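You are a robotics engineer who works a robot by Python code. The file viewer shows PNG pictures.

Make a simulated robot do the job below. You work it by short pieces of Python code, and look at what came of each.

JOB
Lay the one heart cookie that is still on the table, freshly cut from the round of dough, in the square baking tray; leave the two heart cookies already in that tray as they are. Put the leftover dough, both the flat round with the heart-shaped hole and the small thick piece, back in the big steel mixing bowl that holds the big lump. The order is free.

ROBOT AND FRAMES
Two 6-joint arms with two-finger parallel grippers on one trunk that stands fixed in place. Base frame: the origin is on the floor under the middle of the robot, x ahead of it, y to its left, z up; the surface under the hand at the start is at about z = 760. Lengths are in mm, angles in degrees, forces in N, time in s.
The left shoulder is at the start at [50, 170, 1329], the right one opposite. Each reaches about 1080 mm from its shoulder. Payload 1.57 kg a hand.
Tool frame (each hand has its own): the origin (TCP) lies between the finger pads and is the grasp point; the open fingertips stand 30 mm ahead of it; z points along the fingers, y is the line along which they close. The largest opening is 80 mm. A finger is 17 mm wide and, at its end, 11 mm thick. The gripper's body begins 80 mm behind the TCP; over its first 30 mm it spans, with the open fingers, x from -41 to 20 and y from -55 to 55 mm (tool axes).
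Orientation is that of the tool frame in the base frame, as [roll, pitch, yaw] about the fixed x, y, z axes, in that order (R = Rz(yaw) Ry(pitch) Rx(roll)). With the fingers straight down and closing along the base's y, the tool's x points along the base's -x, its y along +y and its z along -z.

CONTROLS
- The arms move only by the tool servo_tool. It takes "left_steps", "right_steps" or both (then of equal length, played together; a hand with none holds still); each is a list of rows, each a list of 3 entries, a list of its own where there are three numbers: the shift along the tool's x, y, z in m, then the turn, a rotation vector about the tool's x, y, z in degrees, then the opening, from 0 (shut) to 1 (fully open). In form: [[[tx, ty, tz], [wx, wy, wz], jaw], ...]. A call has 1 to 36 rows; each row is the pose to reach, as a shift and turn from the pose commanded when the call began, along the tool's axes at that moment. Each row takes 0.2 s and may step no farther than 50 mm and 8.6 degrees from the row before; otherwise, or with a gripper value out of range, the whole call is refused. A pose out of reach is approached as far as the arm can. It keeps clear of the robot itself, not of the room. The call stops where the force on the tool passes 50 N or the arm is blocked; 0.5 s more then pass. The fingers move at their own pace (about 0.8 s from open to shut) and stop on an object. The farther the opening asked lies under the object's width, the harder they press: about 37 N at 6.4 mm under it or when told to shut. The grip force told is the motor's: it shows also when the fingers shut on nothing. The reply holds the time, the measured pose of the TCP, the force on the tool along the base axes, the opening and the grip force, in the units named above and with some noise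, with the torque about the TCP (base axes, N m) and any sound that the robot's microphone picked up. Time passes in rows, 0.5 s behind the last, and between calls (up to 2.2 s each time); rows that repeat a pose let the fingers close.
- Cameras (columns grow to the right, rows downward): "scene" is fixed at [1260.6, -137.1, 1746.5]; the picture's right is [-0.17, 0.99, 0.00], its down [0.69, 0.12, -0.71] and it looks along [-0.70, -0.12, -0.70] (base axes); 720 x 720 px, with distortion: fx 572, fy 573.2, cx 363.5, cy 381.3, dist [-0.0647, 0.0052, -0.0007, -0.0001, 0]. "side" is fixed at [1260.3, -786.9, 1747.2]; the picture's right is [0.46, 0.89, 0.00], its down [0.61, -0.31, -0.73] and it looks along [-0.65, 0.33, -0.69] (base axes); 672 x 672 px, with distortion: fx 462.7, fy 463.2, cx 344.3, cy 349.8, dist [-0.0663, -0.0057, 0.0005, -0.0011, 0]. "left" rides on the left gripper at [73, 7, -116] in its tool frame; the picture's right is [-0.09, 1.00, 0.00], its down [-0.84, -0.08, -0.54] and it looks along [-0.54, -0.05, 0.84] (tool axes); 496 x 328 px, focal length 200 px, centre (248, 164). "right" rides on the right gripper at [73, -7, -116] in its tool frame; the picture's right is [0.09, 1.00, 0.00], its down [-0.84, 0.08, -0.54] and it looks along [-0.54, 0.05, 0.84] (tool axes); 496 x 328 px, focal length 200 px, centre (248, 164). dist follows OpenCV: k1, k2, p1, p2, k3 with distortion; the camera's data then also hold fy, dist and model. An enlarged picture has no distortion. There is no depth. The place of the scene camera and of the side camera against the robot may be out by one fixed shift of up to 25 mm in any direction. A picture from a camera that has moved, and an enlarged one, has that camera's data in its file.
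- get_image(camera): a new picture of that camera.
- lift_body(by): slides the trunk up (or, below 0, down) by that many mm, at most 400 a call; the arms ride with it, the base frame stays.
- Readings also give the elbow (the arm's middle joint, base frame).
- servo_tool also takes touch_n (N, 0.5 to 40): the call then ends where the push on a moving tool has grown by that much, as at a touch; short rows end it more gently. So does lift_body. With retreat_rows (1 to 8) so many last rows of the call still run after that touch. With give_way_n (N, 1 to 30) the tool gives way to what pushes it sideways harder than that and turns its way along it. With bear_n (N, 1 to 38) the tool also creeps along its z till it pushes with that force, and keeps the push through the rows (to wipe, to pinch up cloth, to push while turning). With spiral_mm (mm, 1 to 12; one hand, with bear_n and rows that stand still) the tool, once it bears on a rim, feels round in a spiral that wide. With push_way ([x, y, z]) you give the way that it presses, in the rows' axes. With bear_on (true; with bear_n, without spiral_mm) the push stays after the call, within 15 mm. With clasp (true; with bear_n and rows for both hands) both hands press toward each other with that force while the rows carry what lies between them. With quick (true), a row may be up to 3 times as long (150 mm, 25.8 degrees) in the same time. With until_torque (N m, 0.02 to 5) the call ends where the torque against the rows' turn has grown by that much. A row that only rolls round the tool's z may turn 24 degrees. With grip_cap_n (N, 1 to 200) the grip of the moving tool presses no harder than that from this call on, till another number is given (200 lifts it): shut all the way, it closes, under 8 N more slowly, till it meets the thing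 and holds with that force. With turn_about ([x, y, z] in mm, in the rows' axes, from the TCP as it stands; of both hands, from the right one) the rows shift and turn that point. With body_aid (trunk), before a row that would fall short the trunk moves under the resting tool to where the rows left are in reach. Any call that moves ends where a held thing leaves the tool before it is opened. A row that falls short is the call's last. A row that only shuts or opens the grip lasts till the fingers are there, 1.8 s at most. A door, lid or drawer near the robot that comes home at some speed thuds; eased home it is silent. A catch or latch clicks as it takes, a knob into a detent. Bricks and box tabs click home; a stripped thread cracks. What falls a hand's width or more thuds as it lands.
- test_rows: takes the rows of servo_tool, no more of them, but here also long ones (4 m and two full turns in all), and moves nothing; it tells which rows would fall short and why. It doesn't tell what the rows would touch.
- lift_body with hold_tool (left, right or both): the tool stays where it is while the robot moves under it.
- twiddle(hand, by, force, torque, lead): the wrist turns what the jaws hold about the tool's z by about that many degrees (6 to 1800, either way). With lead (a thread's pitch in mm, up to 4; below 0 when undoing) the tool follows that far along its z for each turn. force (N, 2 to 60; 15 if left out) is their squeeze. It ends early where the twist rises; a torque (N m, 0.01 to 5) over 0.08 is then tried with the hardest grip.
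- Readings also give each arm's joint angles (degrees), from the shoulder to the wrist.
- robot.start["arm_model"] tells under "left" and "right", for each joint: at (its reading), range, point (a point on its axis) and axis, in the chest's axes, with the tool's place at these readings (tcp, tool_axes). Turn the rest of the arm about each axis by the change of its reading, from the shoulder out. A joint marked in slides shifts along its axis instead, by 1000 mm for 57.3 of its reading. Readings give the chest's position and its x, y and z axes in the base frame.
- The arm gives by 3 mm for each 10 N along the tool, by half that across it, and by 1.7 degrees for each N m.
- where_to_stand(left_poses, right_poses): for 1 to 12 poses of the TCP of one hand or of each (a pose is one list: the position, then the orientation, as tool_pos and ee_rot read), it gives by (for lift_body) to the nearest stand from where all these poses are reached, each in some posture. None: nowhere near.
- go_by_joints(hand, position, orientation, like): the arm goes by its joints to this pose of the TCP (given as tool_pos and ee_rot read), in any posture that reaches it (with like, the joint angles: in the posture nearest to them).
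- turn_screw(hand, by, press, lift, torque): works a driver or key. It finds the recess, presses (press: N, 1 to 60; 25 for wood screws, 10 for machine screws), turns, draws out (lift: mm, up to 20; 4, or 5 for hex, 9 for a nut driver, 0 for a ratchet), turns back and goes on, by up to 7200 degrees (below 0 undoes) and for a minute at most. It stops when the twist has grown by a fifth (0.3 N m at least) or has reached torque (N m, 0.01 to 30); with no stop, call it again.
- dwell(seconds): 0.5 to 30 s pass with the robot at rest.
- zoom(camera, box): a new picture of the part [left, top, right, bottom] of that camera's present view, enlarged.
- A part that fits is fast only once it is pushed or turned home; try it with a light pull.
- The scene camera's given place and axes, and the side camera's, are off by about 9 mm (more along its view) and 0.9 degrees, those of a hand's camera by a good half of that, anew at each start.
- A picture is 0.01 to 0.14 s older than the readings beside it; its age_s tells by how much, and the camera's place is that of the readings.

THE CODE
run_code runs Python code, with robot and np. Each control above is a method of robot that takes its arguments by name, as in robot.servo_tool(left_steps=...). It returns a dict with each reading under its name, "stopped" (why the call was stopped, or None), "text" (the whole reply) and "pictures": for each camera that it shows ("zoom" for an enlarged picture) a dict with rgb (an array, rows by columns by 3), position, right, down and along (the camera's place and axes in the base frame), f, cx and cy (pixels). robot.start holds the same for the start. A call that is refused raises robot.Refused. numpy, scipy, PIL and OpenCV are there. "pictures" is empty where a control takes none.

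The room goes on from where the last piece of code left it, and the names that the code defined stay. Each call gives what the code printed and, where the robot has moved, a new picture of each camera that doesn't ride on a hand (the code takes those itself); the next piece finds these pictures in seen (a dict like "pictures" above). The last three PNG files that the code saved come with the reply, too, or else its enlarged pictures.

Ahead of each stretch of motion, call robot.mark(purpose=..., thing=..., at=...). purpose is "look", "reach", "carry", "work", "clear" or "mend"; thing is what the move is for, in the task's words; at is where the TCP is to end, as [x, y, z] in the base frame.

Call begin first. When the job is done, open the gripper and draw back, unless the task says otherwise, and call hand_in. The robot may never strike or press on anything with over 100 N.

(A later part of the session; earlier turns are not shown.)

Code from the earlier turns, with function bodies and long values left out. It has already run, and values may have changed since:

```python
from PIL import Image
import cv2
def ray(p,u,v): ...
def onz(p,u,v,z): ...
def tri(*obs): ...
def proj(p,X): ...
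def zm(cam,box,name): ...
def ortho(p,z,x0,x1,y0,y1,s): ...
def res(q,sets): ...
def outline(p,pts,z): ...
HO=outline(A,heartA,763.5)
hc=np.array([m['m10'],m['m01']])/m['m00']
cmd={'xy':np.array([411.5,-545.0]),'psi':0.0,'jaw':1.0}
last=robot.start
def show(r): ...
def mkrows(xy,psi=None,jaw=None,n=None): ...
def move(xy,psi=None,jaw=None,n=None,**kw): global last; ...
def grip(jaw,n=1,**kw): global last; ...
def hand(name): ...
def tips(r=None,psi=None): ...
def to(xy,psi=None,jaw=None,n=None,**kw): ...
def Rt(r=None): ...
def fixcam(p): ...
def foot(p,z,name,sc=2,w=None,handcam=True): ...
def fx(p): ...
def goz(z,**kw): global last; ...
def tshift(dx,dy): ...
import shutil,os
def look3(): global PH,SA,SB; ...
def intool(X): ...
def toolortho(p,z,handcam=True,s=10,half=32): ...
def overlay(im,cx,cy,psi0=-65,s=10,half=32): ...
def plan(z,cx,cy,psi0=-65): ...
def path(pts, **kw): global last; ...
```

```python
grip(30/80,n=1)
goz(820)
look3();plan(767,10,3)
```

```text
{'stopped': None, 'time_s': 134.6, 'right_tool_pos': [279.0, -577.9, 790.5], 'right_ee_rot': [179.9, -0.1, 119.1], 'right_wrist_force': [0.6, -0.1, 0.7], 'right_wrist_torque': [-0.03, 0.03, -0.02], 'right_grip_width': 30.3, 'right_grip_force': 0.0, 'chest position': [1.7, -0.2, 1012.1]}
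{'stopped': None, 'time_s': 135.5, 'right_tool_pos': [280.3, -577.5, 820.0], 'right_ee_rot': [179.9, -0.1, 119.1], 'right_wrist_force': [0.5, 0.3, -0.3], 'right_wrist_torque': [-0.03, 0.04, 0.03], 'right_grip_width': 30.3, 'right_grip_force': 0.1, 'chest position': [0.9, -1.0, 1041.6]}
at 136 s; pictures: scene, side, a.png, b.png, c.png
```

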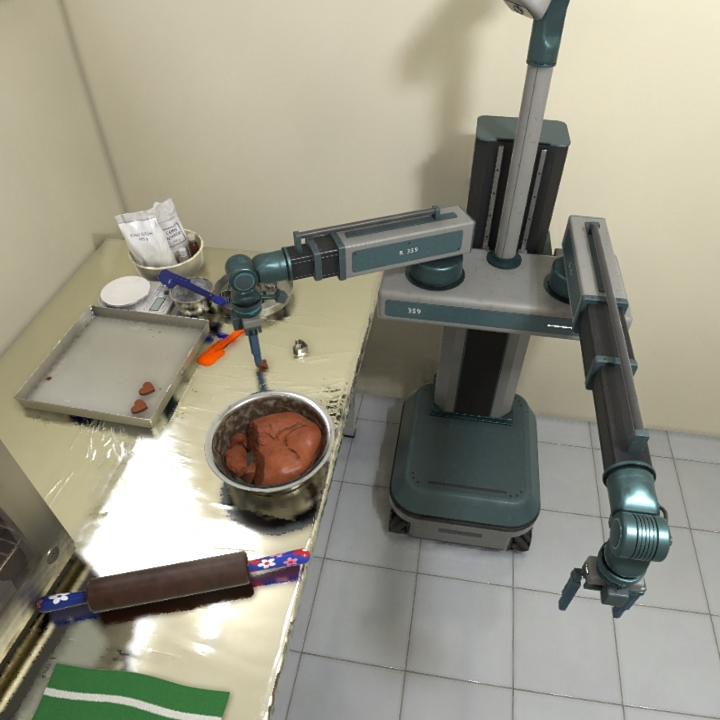

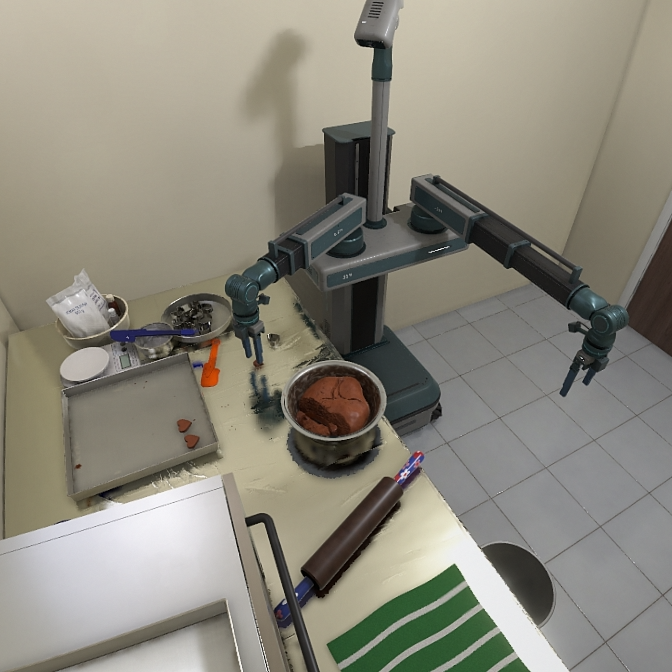

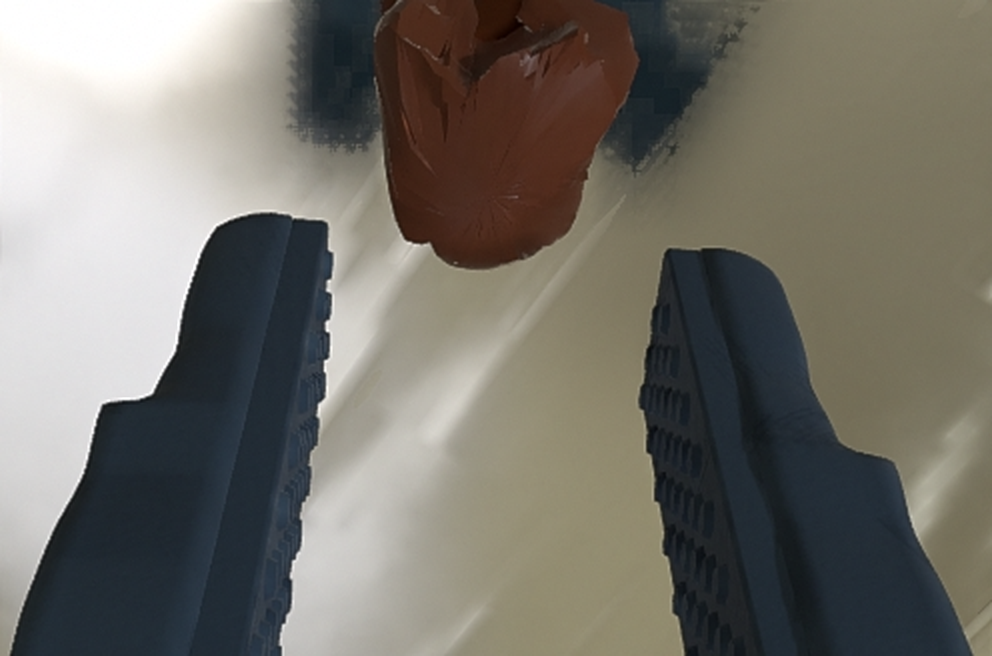

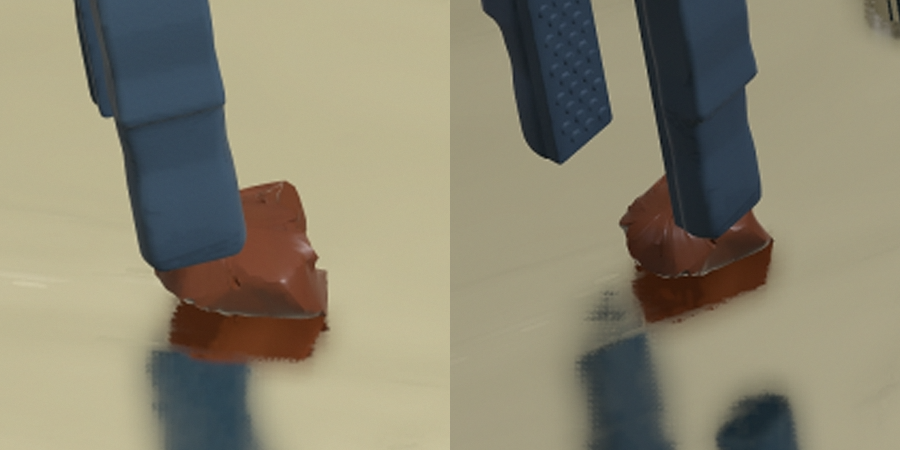

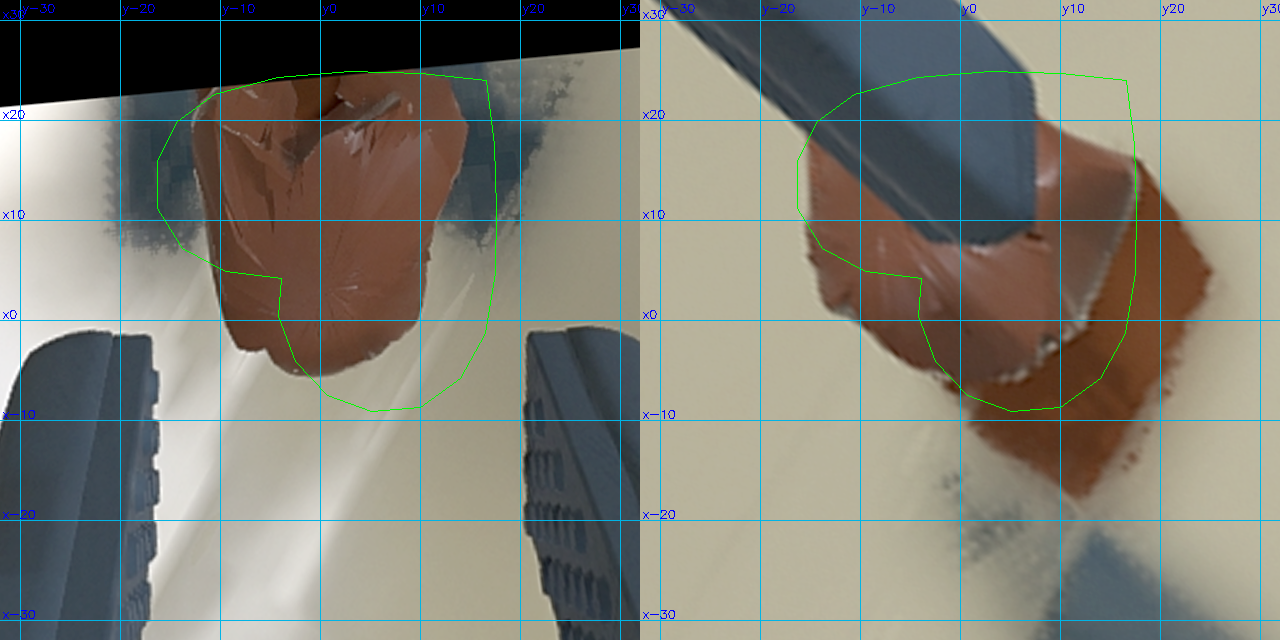

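```python
def look3():
    global PH,SA,SB
    PH=zm('right',[183,88,313,174],'a');Image.fromarray(PH['rgb']).resize((992,656),Image.LANCZOS).save('a.png')
    SA=zm('scene',[241,344,281,384],'tmp');SB=zm('side',[237,343,277,383],'tmp');os.remove('tmp.png')
    Image.fromarray(np.hstack([SA['rgb'][110:560,135:585],SB['rgb'][110:560,110:560]])).save('b.png')
move(tshift(11,-0.5),jaw=0.03,n=3)
goz(799.5,touch_n=10)
grip(9/80,n=1)
goz(796.5,touch_n=10)
look3()
```

```text
{'stopped': None, 'time_s': 136.6, 'right_tool_pos': [275.5, -569.0, 821.5], 'right_ee_rot': [180.0, -0.2, 119.1], 'right_wrist_force': [0.2, 0.7, 0.2], 'right_wrist_torque': [-0.02, 0.01, 0.04], 'right_grip_width': 2.9, 'right_grip_force': 0.0, 'chest position': [0.9, -1.0, 1041.5]}
{'stopped': None, 'time_s': 138.3, 'right_tool_pos': [274.7, -568.9, 801.2], 'right_ee_rot': [180.0, -0.2, 119.1], 'right_wrist_force': [0.2, 0.1, 1.6], 'right_wrist_torque': [-0.01, -0.01, 0.01], 'right_grip_width': 2.9, 'right_grip_force': 0.2, 'chest position': [1.3, -0.5, 1021.5]}
{'stopped': None, 'time_s': 139.6, 'right_tool_pos': [274.4, -568.6, 801.3], 'right_ee_rot': [179.7, -0.1, 119.3], 'right_wrist_force': [0.0, 0.0, 0.2], 'right_wrist_torque': [-0.01, 0.01, 0.03], 'right_grip_width': 8.4, 'right_grip_force': 0.0, 'chest position': [1.3, -0.5, 1021.6]}
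{'stopped': None, 'time_s': 140.4, 'right_tool_pos': [275.2, -569.3, 796.5], 'right_ee_rot': [179.7, -0.1, 119.3], 'right_wrist_force': [-0.7, -0.2, 1.8], 'right_wrist_torque': [-0.01, -0.03, 0.03], 'right_grip_width': 8.4, 'right_grip_force': 0.1, 'chest position': [1.6, -0.9, 1018.4]}
at 140 s; pictures: scene, side, a.png, b.png
```

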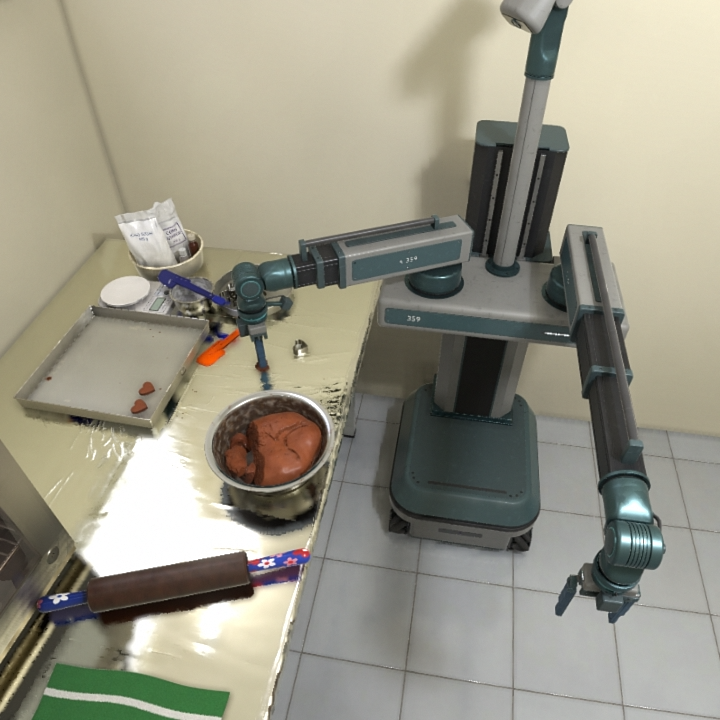

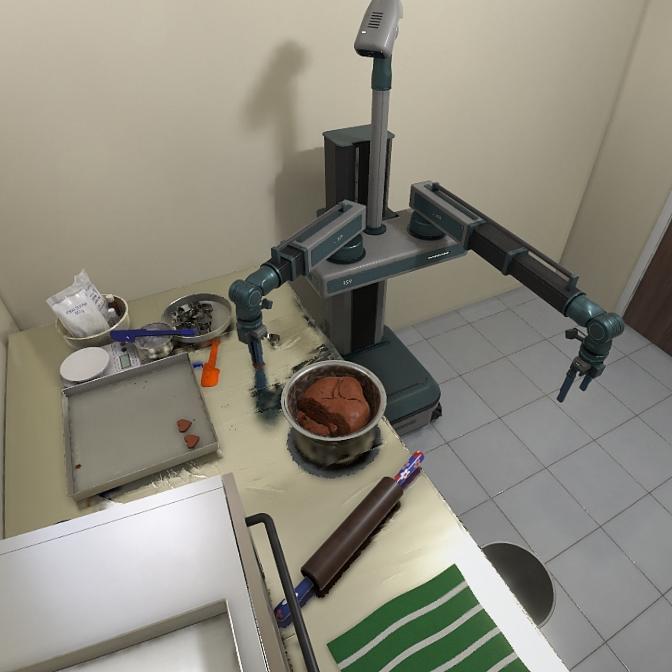

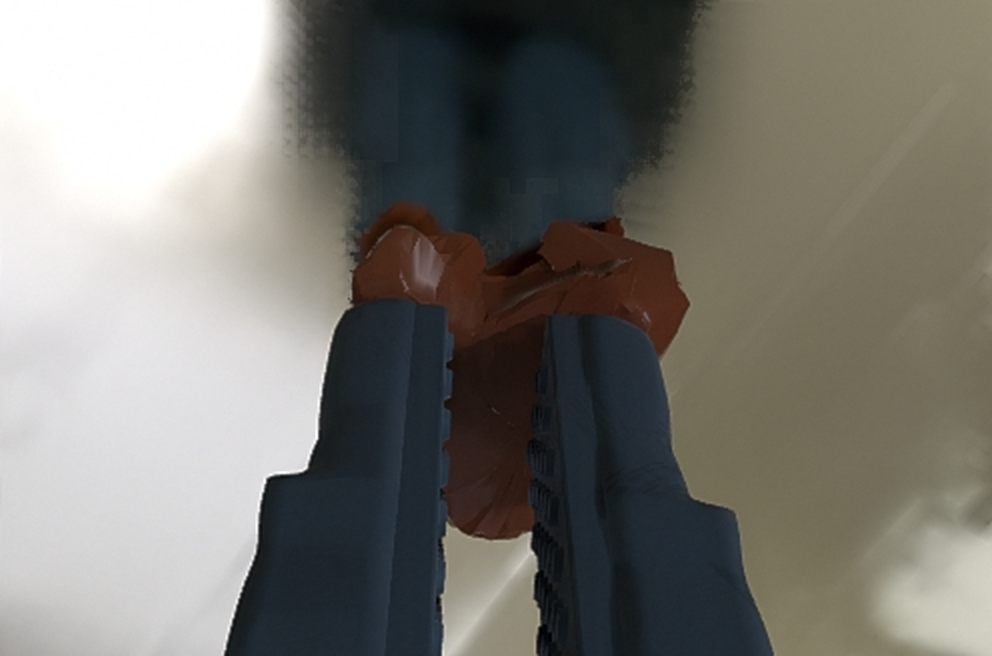

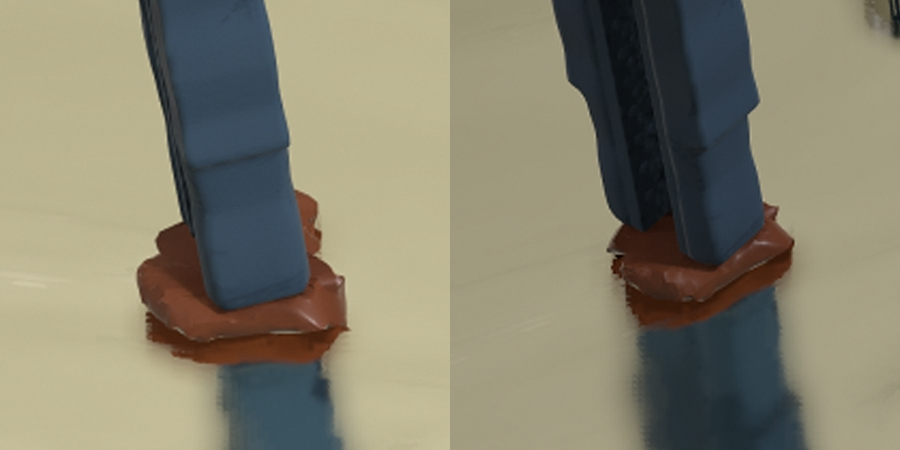

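```python
goz(815)
move(cmd['xy'],psi=-21,jaw=54/80)
look3()
def plan(z,cx,cy,psi0):
    Image.fromarray(np.hstack([overlay(toolortho(PH,z),cx,cy,psi0),overlay(toolortho(SA,z,False),cx,cy,psi0)])).save('c.png')
plan(765,0,0,69.3+40)
```

```text
{'stopped': None, 'time_s': 141.4, 'right_tool_pos': [274.4, -568.6, 815.8], 'right_ee_rot': [179.7, -0.1, 119.3], 'right_wrist_force': [-0.6, 0.0, 0.0], 'right_wrist_torque': [-0.01, 0.05, -0.01], 'right_grip_width': 8.4, 'right_grip_force': 0.1, 'chest position': [1.5, 0.1, 1036.2]}
{'stopped': None, 'time_s': 143.2, 'right_tool_pos': [273.9, -568.2, 815.4], 'right_ee_rot': [179.8, -0.3, 159.2], 'right_wrist_force': [0.1, 0.0, 0.3], 'right_wrist_torque': [0.01, 0.01, 0.03], 'right_grip_width': 54.2, 'right_grip_force': 0.1, 'chest position': [1.5, 0.1, 1036.7]}
at 143 s; pictures: scene, side, a.png, b.png, c.png
```

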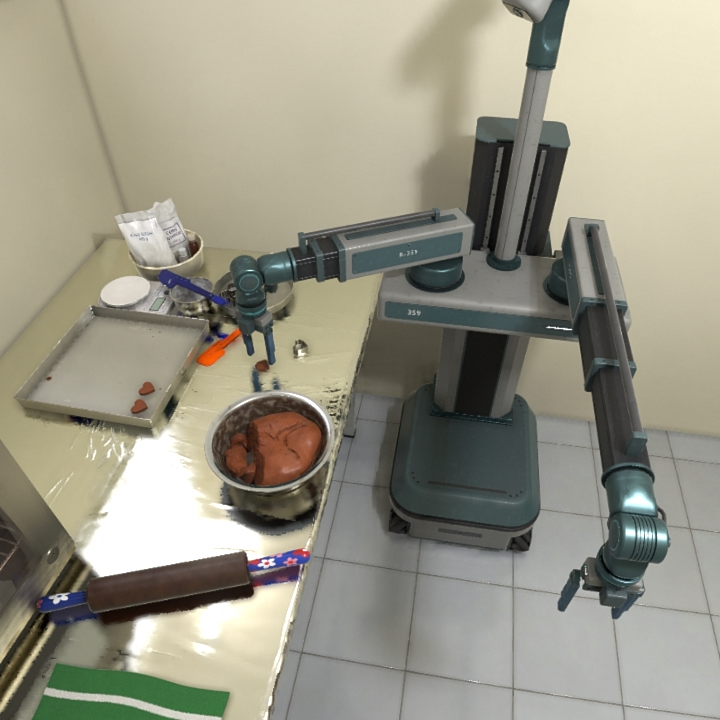

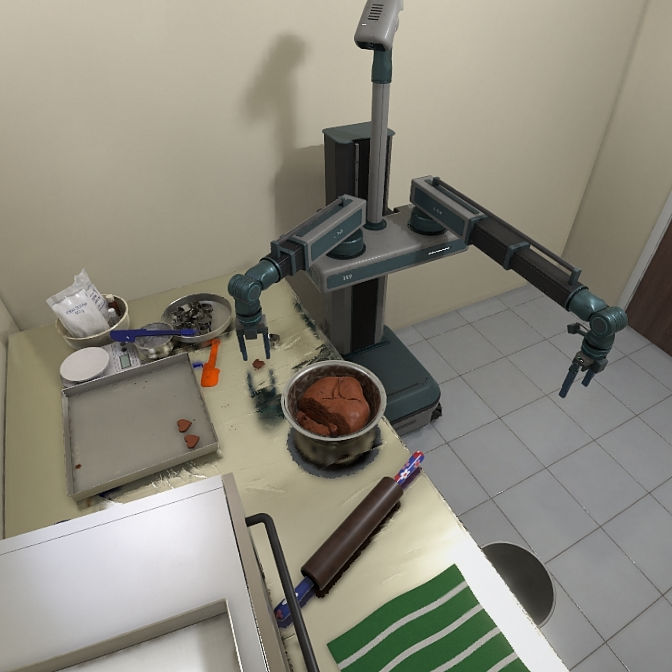

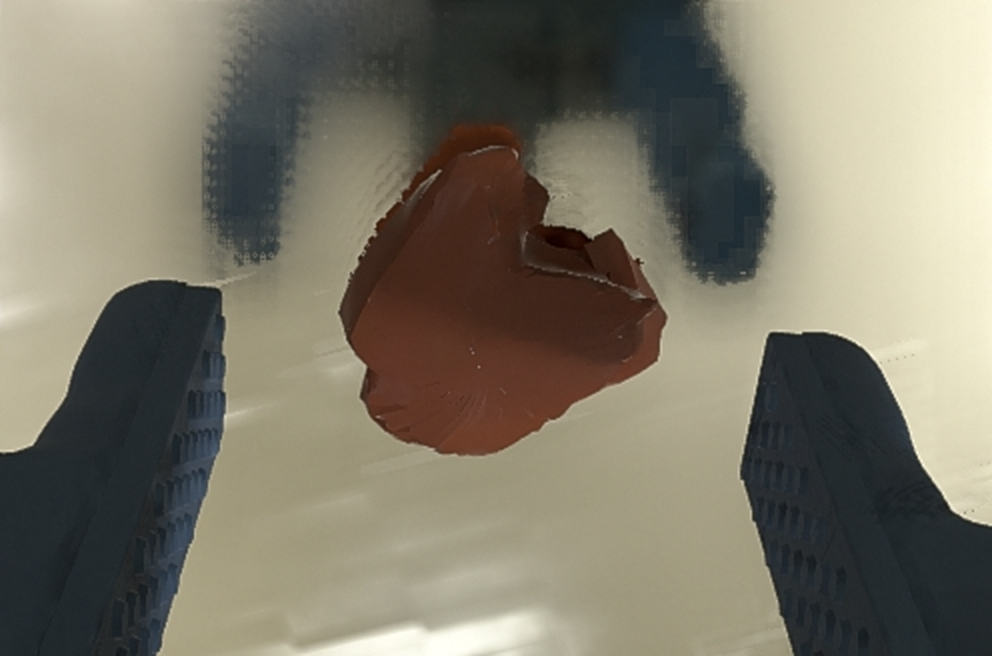

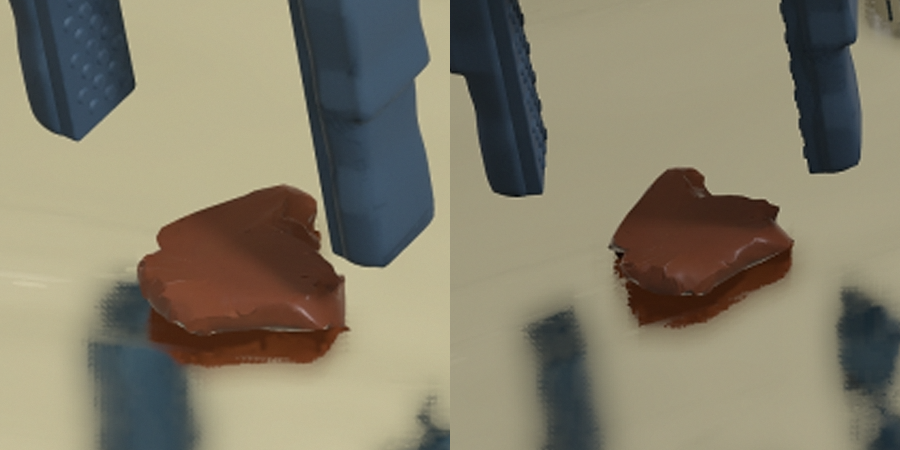

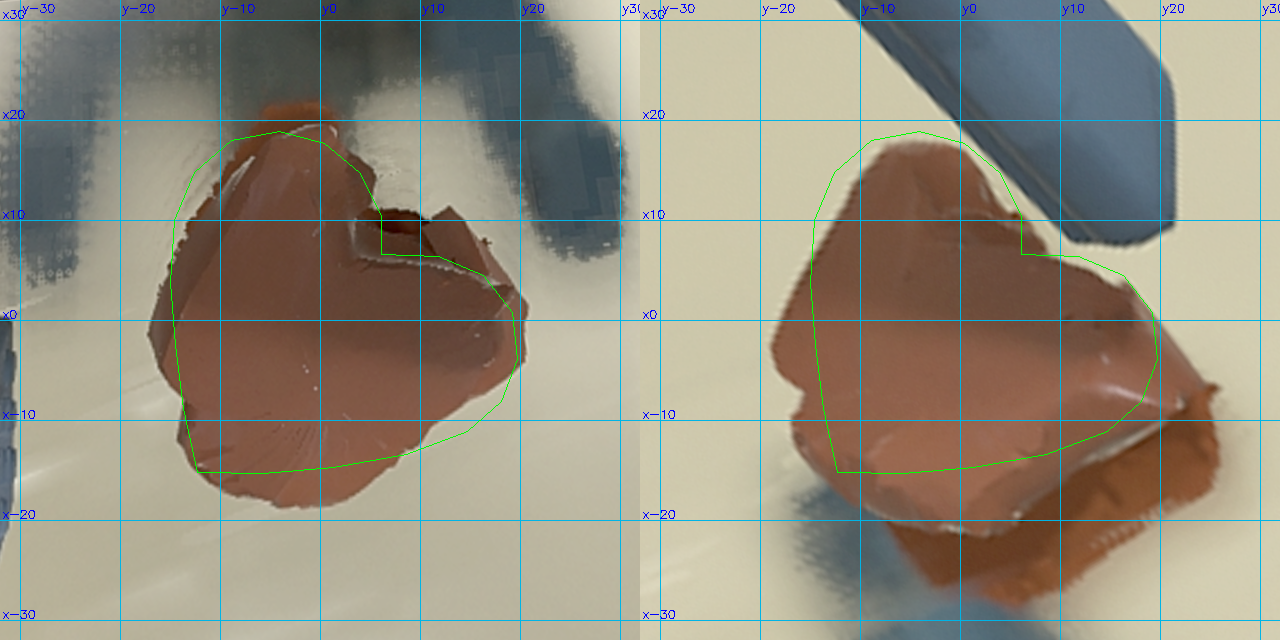

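```python
move(tshift(-2.5,1.8),jaw=48/80,n=2)
goz(790.5)
path([(0,0,44),(0,0,40),(0,0,36.5),(0,0,33),(0,0,33)])
look3();plan(765,2.5,-1.8,109.3)
```

```text
{'stopped': None, 'time_s': 144.1, 'right_tool_pos': [278.0, -568.2, 815.9], 'right_ee_rot': [179.6, 0.1, 159.1], 'right_wrist_force': [-0.6, 0.2, 1.1], 'right_wrist_torque': [-0.04, -0.02, -0.03], 'right_grip_width': 48.3, 'right_grip_force': 0.1, 'chest position': [1.5, 0.1, 1036.7]}
{'stopped': 'the force on the tool passed its limit at 79 N (the readings are from after the stop); the commanded pose is now the measured one', 'time_s': 145.3, 'right_tool_pos': [277.6, -569.0, 790.3], 'right_ee_rot': [179.6, 0.1, 159.1], 'right_wrist_force': [-0.2, 0.4, 1.0], 'right_wrist_torque': [-0.06, 0.0, -0.02], 'right_grip_width': 48.3, 'right_grip_force': 0.1, 'chest position': [1.1, -0.2, 1009.6]}
{'stopped': None, 'time_s': 147.1, 'right_tool_pos': [277.7, -568.8, 790.3], 'right_ee_rot': [179.8, 0.0, 159.1], 'right_wrist_force': [-0.4, 0.3, -0.5], 'right_wrist_torque': [0.01, 0.01, 0.04], 'right_grip_width': 31.3, 'right_grip_force': 0.1, 'chest position': [1.2, -0.4, 1009.7]}
at 147 s; hardest force stop 79 N; pictures: scene, side, a.png, b.png, c.png
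```

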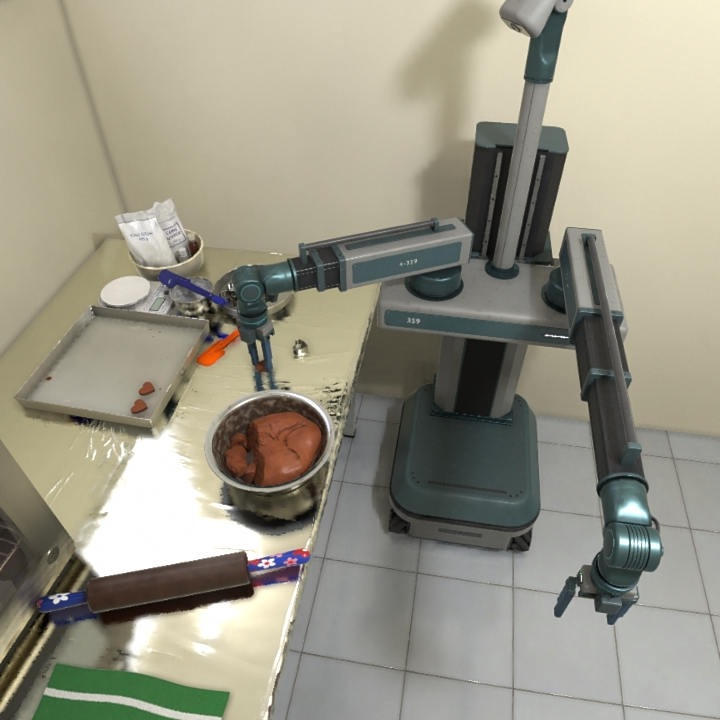

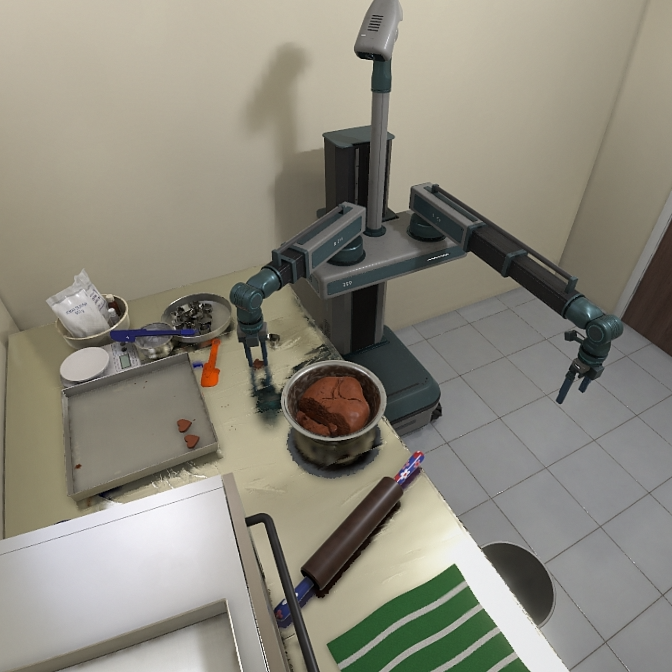

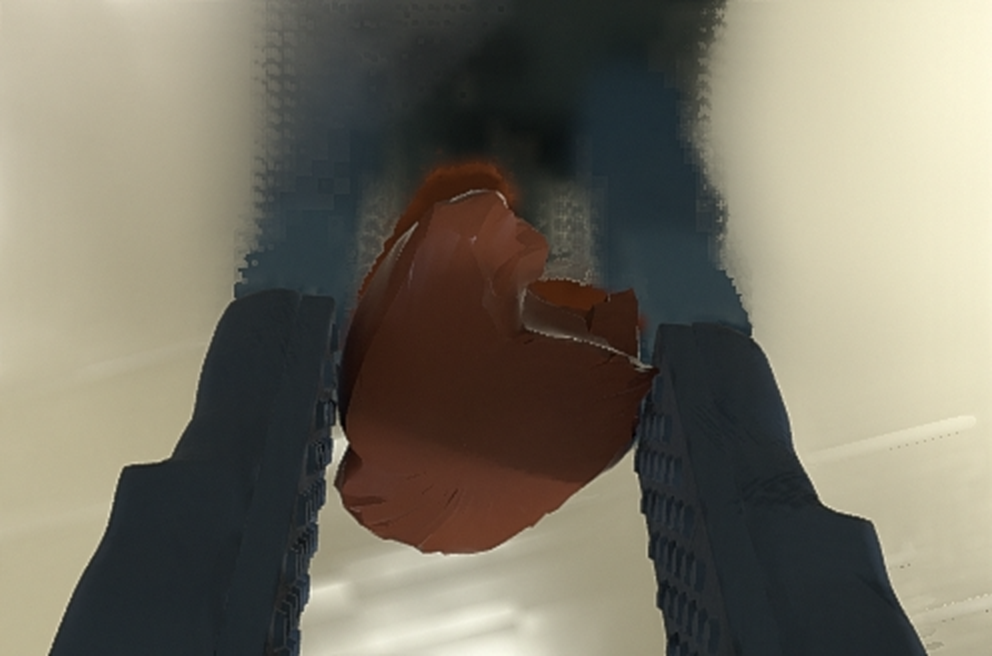

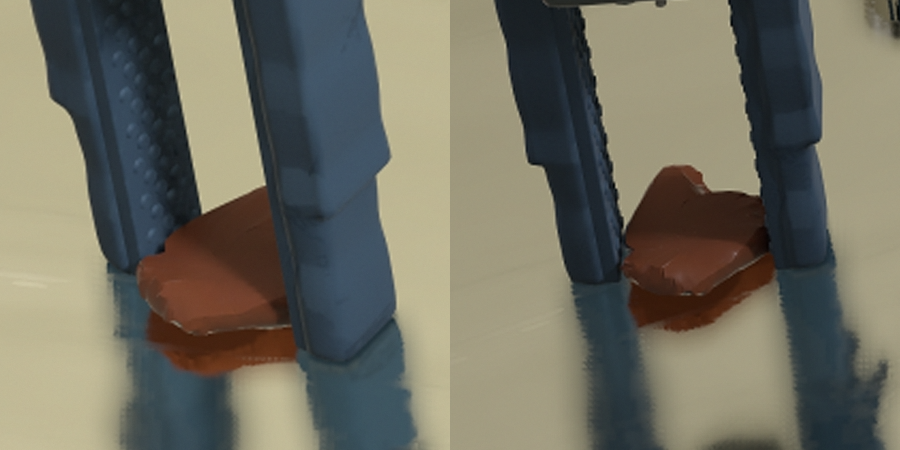

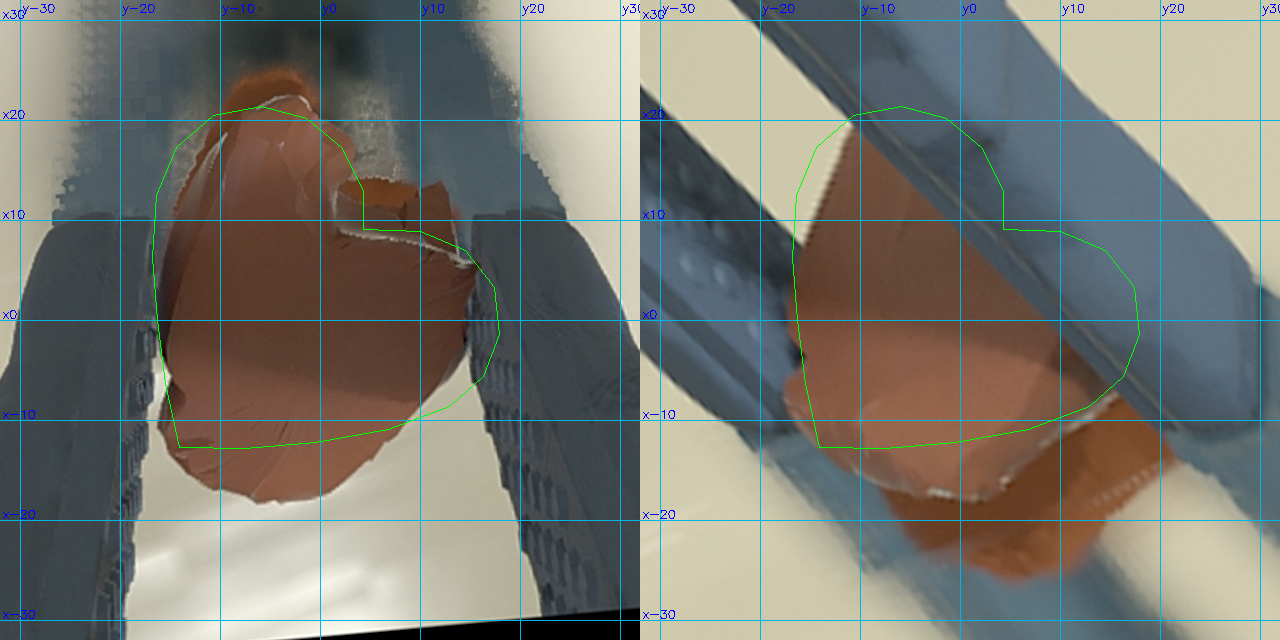

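```python
cmd['psi']=-20.9
grip(44/80,n=1)
goz(810)
move(tshift(2.2,-3),psi=-103,jaw=52/80)
look3();plan(765,0,0,109.3-82)
```

```text
{'stopped': None, 'time_s': 148.3, 'right_tool_pos': [277.6, -568.2, 790.5], 'right_ee_rot': [179.6, -0.1, 159.0], 'right_wrist_force': [-0.7, 0.3, 1.2], 'right_wrist_torque': [0.0, 0.02, -0.05], 'right_grip_width': 44.3, 'right_grip_force': 0.0, 'chest position': [1.1, -0.3, 1009.7]}
{'stopped': None, 'time_s': 149.3, 'right_tool_pos': [278.2, -568.9, 809.8], 'right_ee_rot': [179.5, -0.1, 159.0], 'right_wrist_force': [-0.2, -0.3, 0.2], 'right_wrist_torque': [0.05, 0.02, 0.0], 'right_grip_width': 44.5, 'right_grip_force': 0.1, 'chest position': [1.5, 0.2, 1031.3]}
{'stopped': None, 'time_s': 152.8, 'right_tool_pos': [275.1, -568.7, 810.8], 'right_ee_rot': [179.9, -0.3, 76.9], 'right_wrist_force': [0.7, -0.6, -0.4], 'right_wrist_torque': [-0.02, -0.06, -0.04], 'right_grip_width': 50.3, 'right_grip_force': 0.0, 'chest position': [1.5, 0.2, 1031.3]}
at 153 s; pictures: scene, side, a.png, b.png, c.png
```

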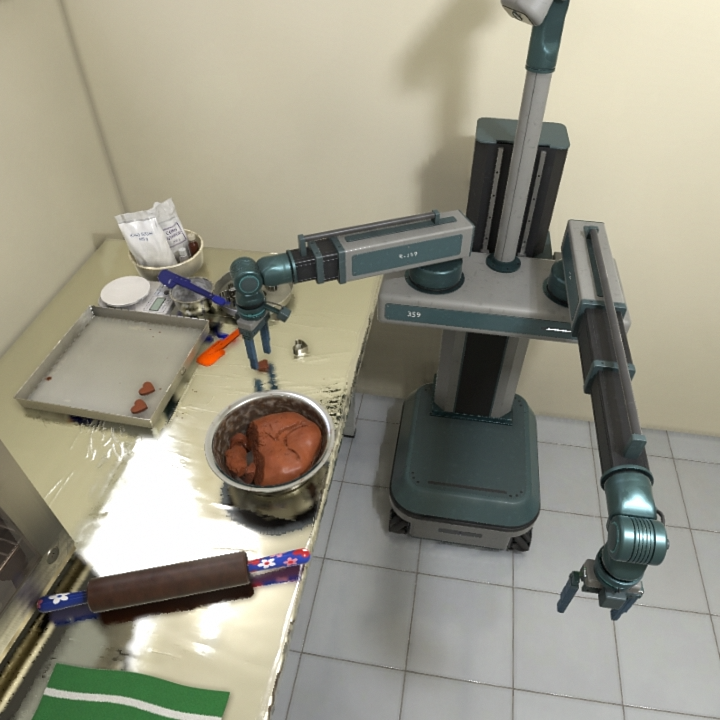

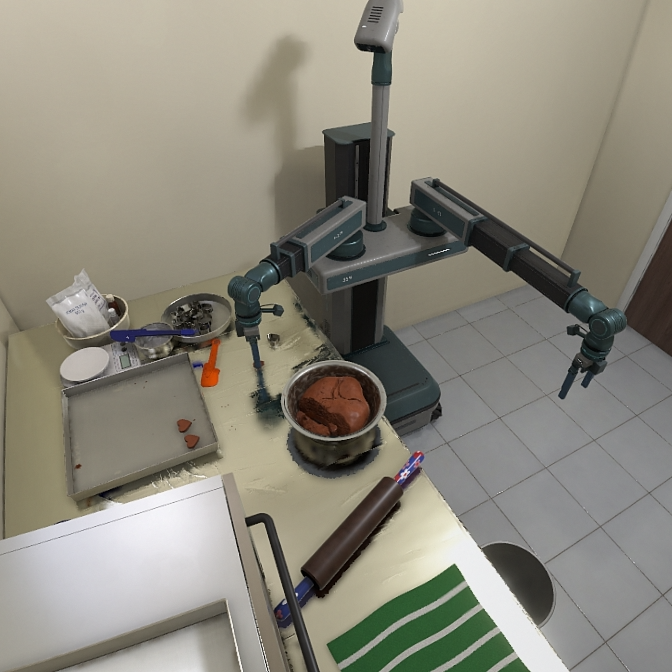

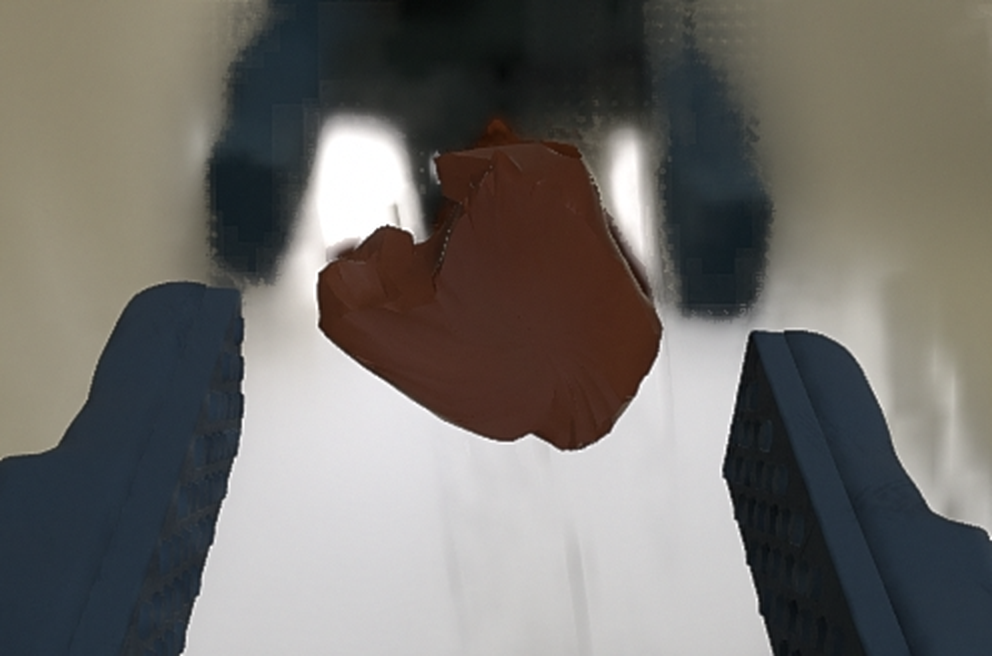

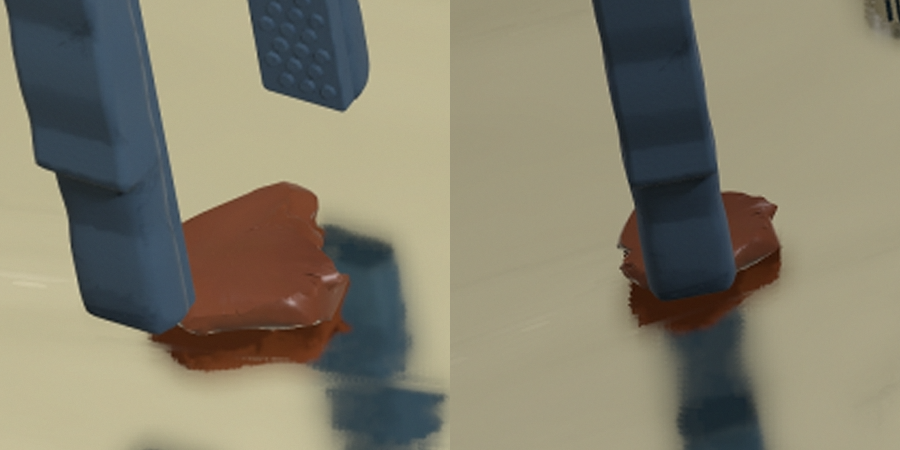

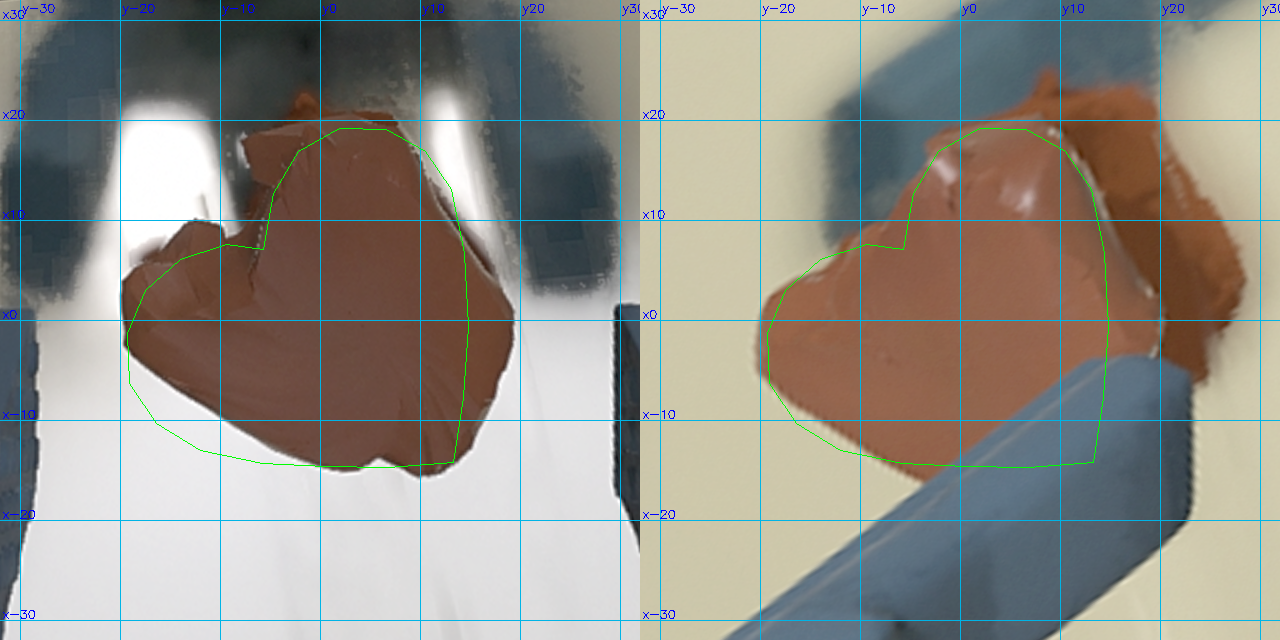

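```python
robot.mark(purpose='reach',thing='heart cookie',at=[275,-568.7,791])
goz(790.9,touch_n=2)
path([(0,0,46),(0,0,42),(0,0,38),(0,0,34),(0,0,34)])
look3();plan(765,0,1,109.3-82)
```

```text
{'stopped': None, 'time_s': 154.5, 'right_tool_pos': [275.0, -571.0, 790.3], 'right_ee_rot': [179.9, -0.3, 77.0], 'right_wrist_force': [0.0, -0.4, 0.4], 'right_wrist_torque': [0.01, 0.03, 0.03], 'right_grip_width': 50.3, 'right_grip_force': 0.0, 'chest position': [0.9, -1.3, 1012.9]}
{'stopped': None, 'time_s': 156.7, 'right_tool_pos': [275.4, -570.6, 790.4], 'right_ee_rot': [179.9, -0.7, 77.0], 'right_wrist_force': [0.7, -0.5, -0.3], 'right_wrist_torque': [-0.02, -0.01, -0.01], 'right_grip_width': 33.7, 'right_grip_force': 0.0, 'chest position': [1.0, -1.3, 1013.0]}
at 157 s; pictures: scene, side, a.png, b.png, c.png
```

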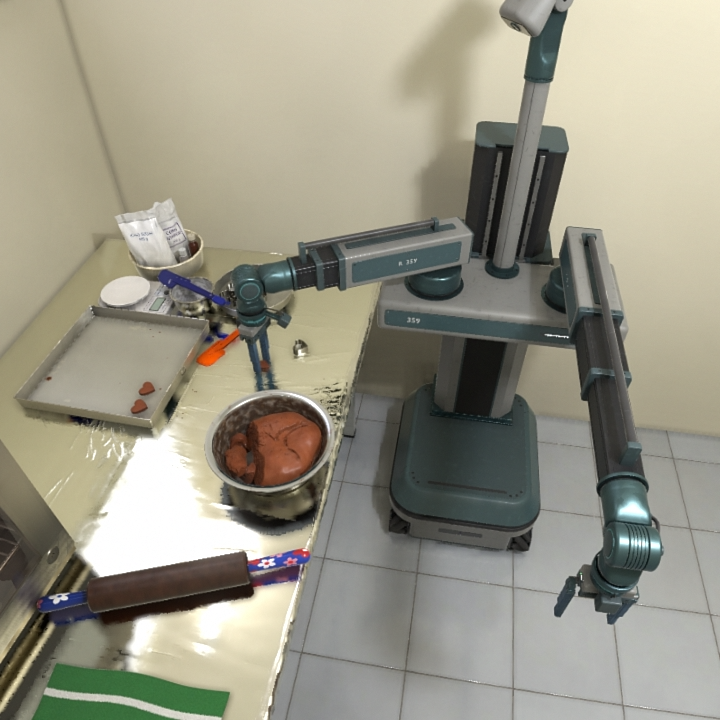

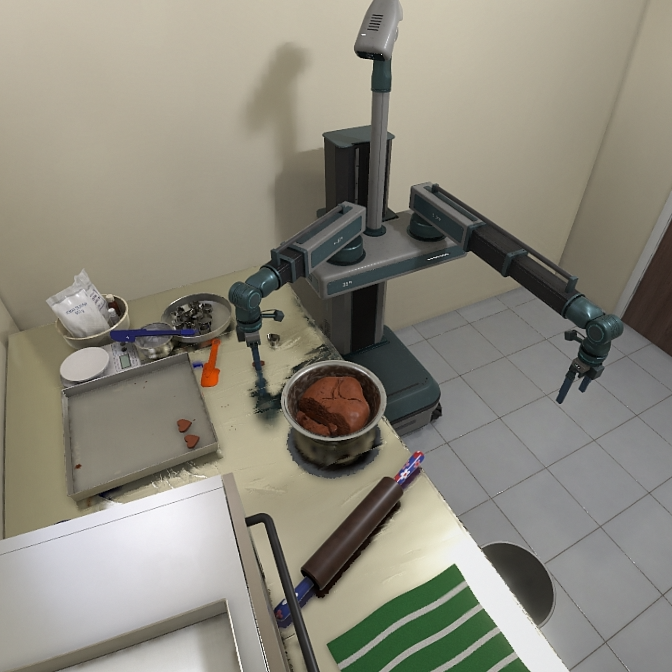

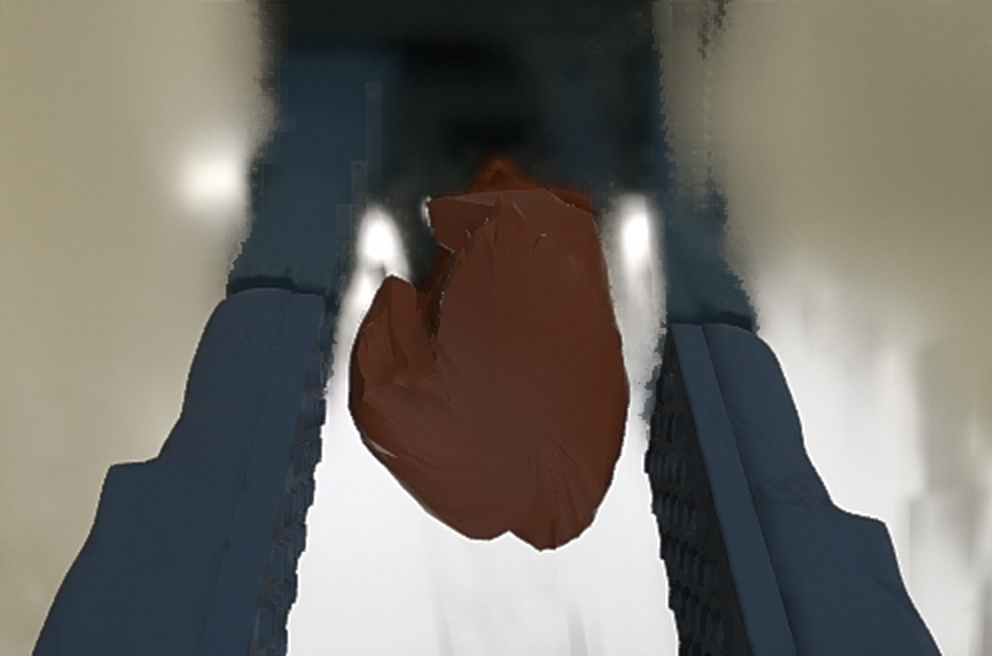

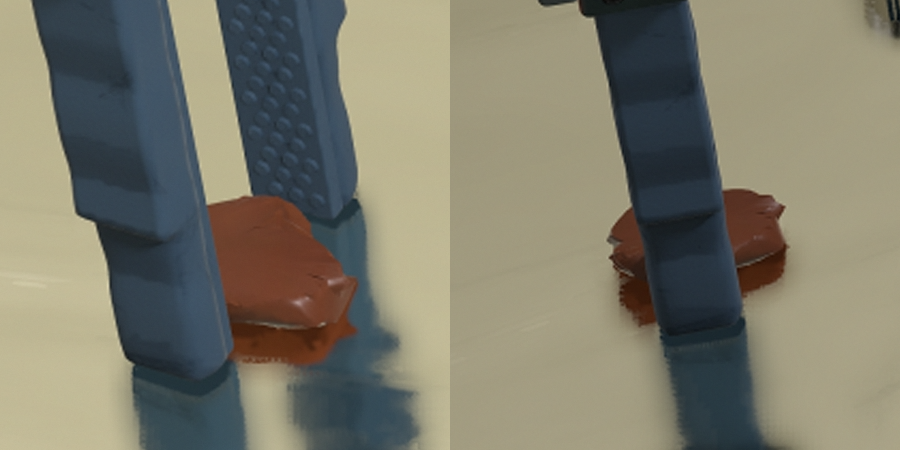

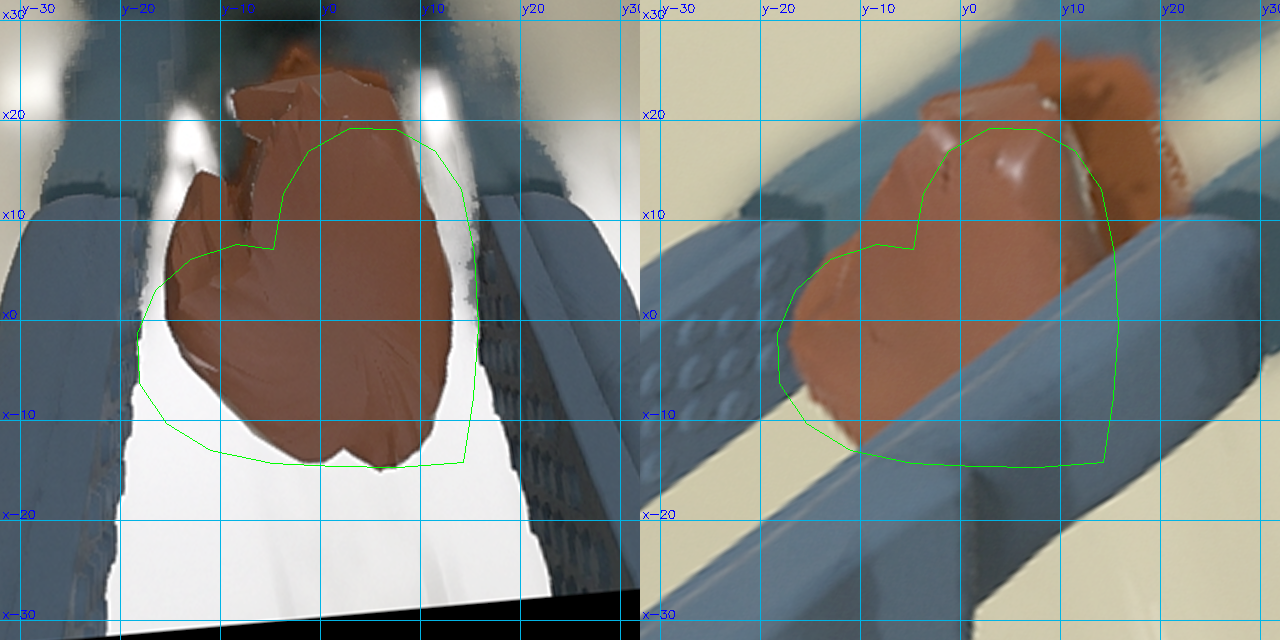

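```python
robot.mark(purpose='carry',thing='heart cookie to the square baking tray',at=[335,-830,793])
goz(808,touch_n=10)
look3()
```

```text
{'stopped': None, 'time_s': 158.2, 'right_tool_pos': [275.1, -569.4, 806.5], 'right_ee_rot': [179.9, -0.7, 77.0], 'right_wrist_force': [0.4, 0.5, -0.1], 'right_wrist_torque': [-0.01, 0.0, -0.02], 'right_grip_width': 33.7, 'right_grip_force': 0.0, 'chest position': [1.7, -1.1, 1027.5]}
at 158 s; pictures: scene, side, a.png, b.png
```

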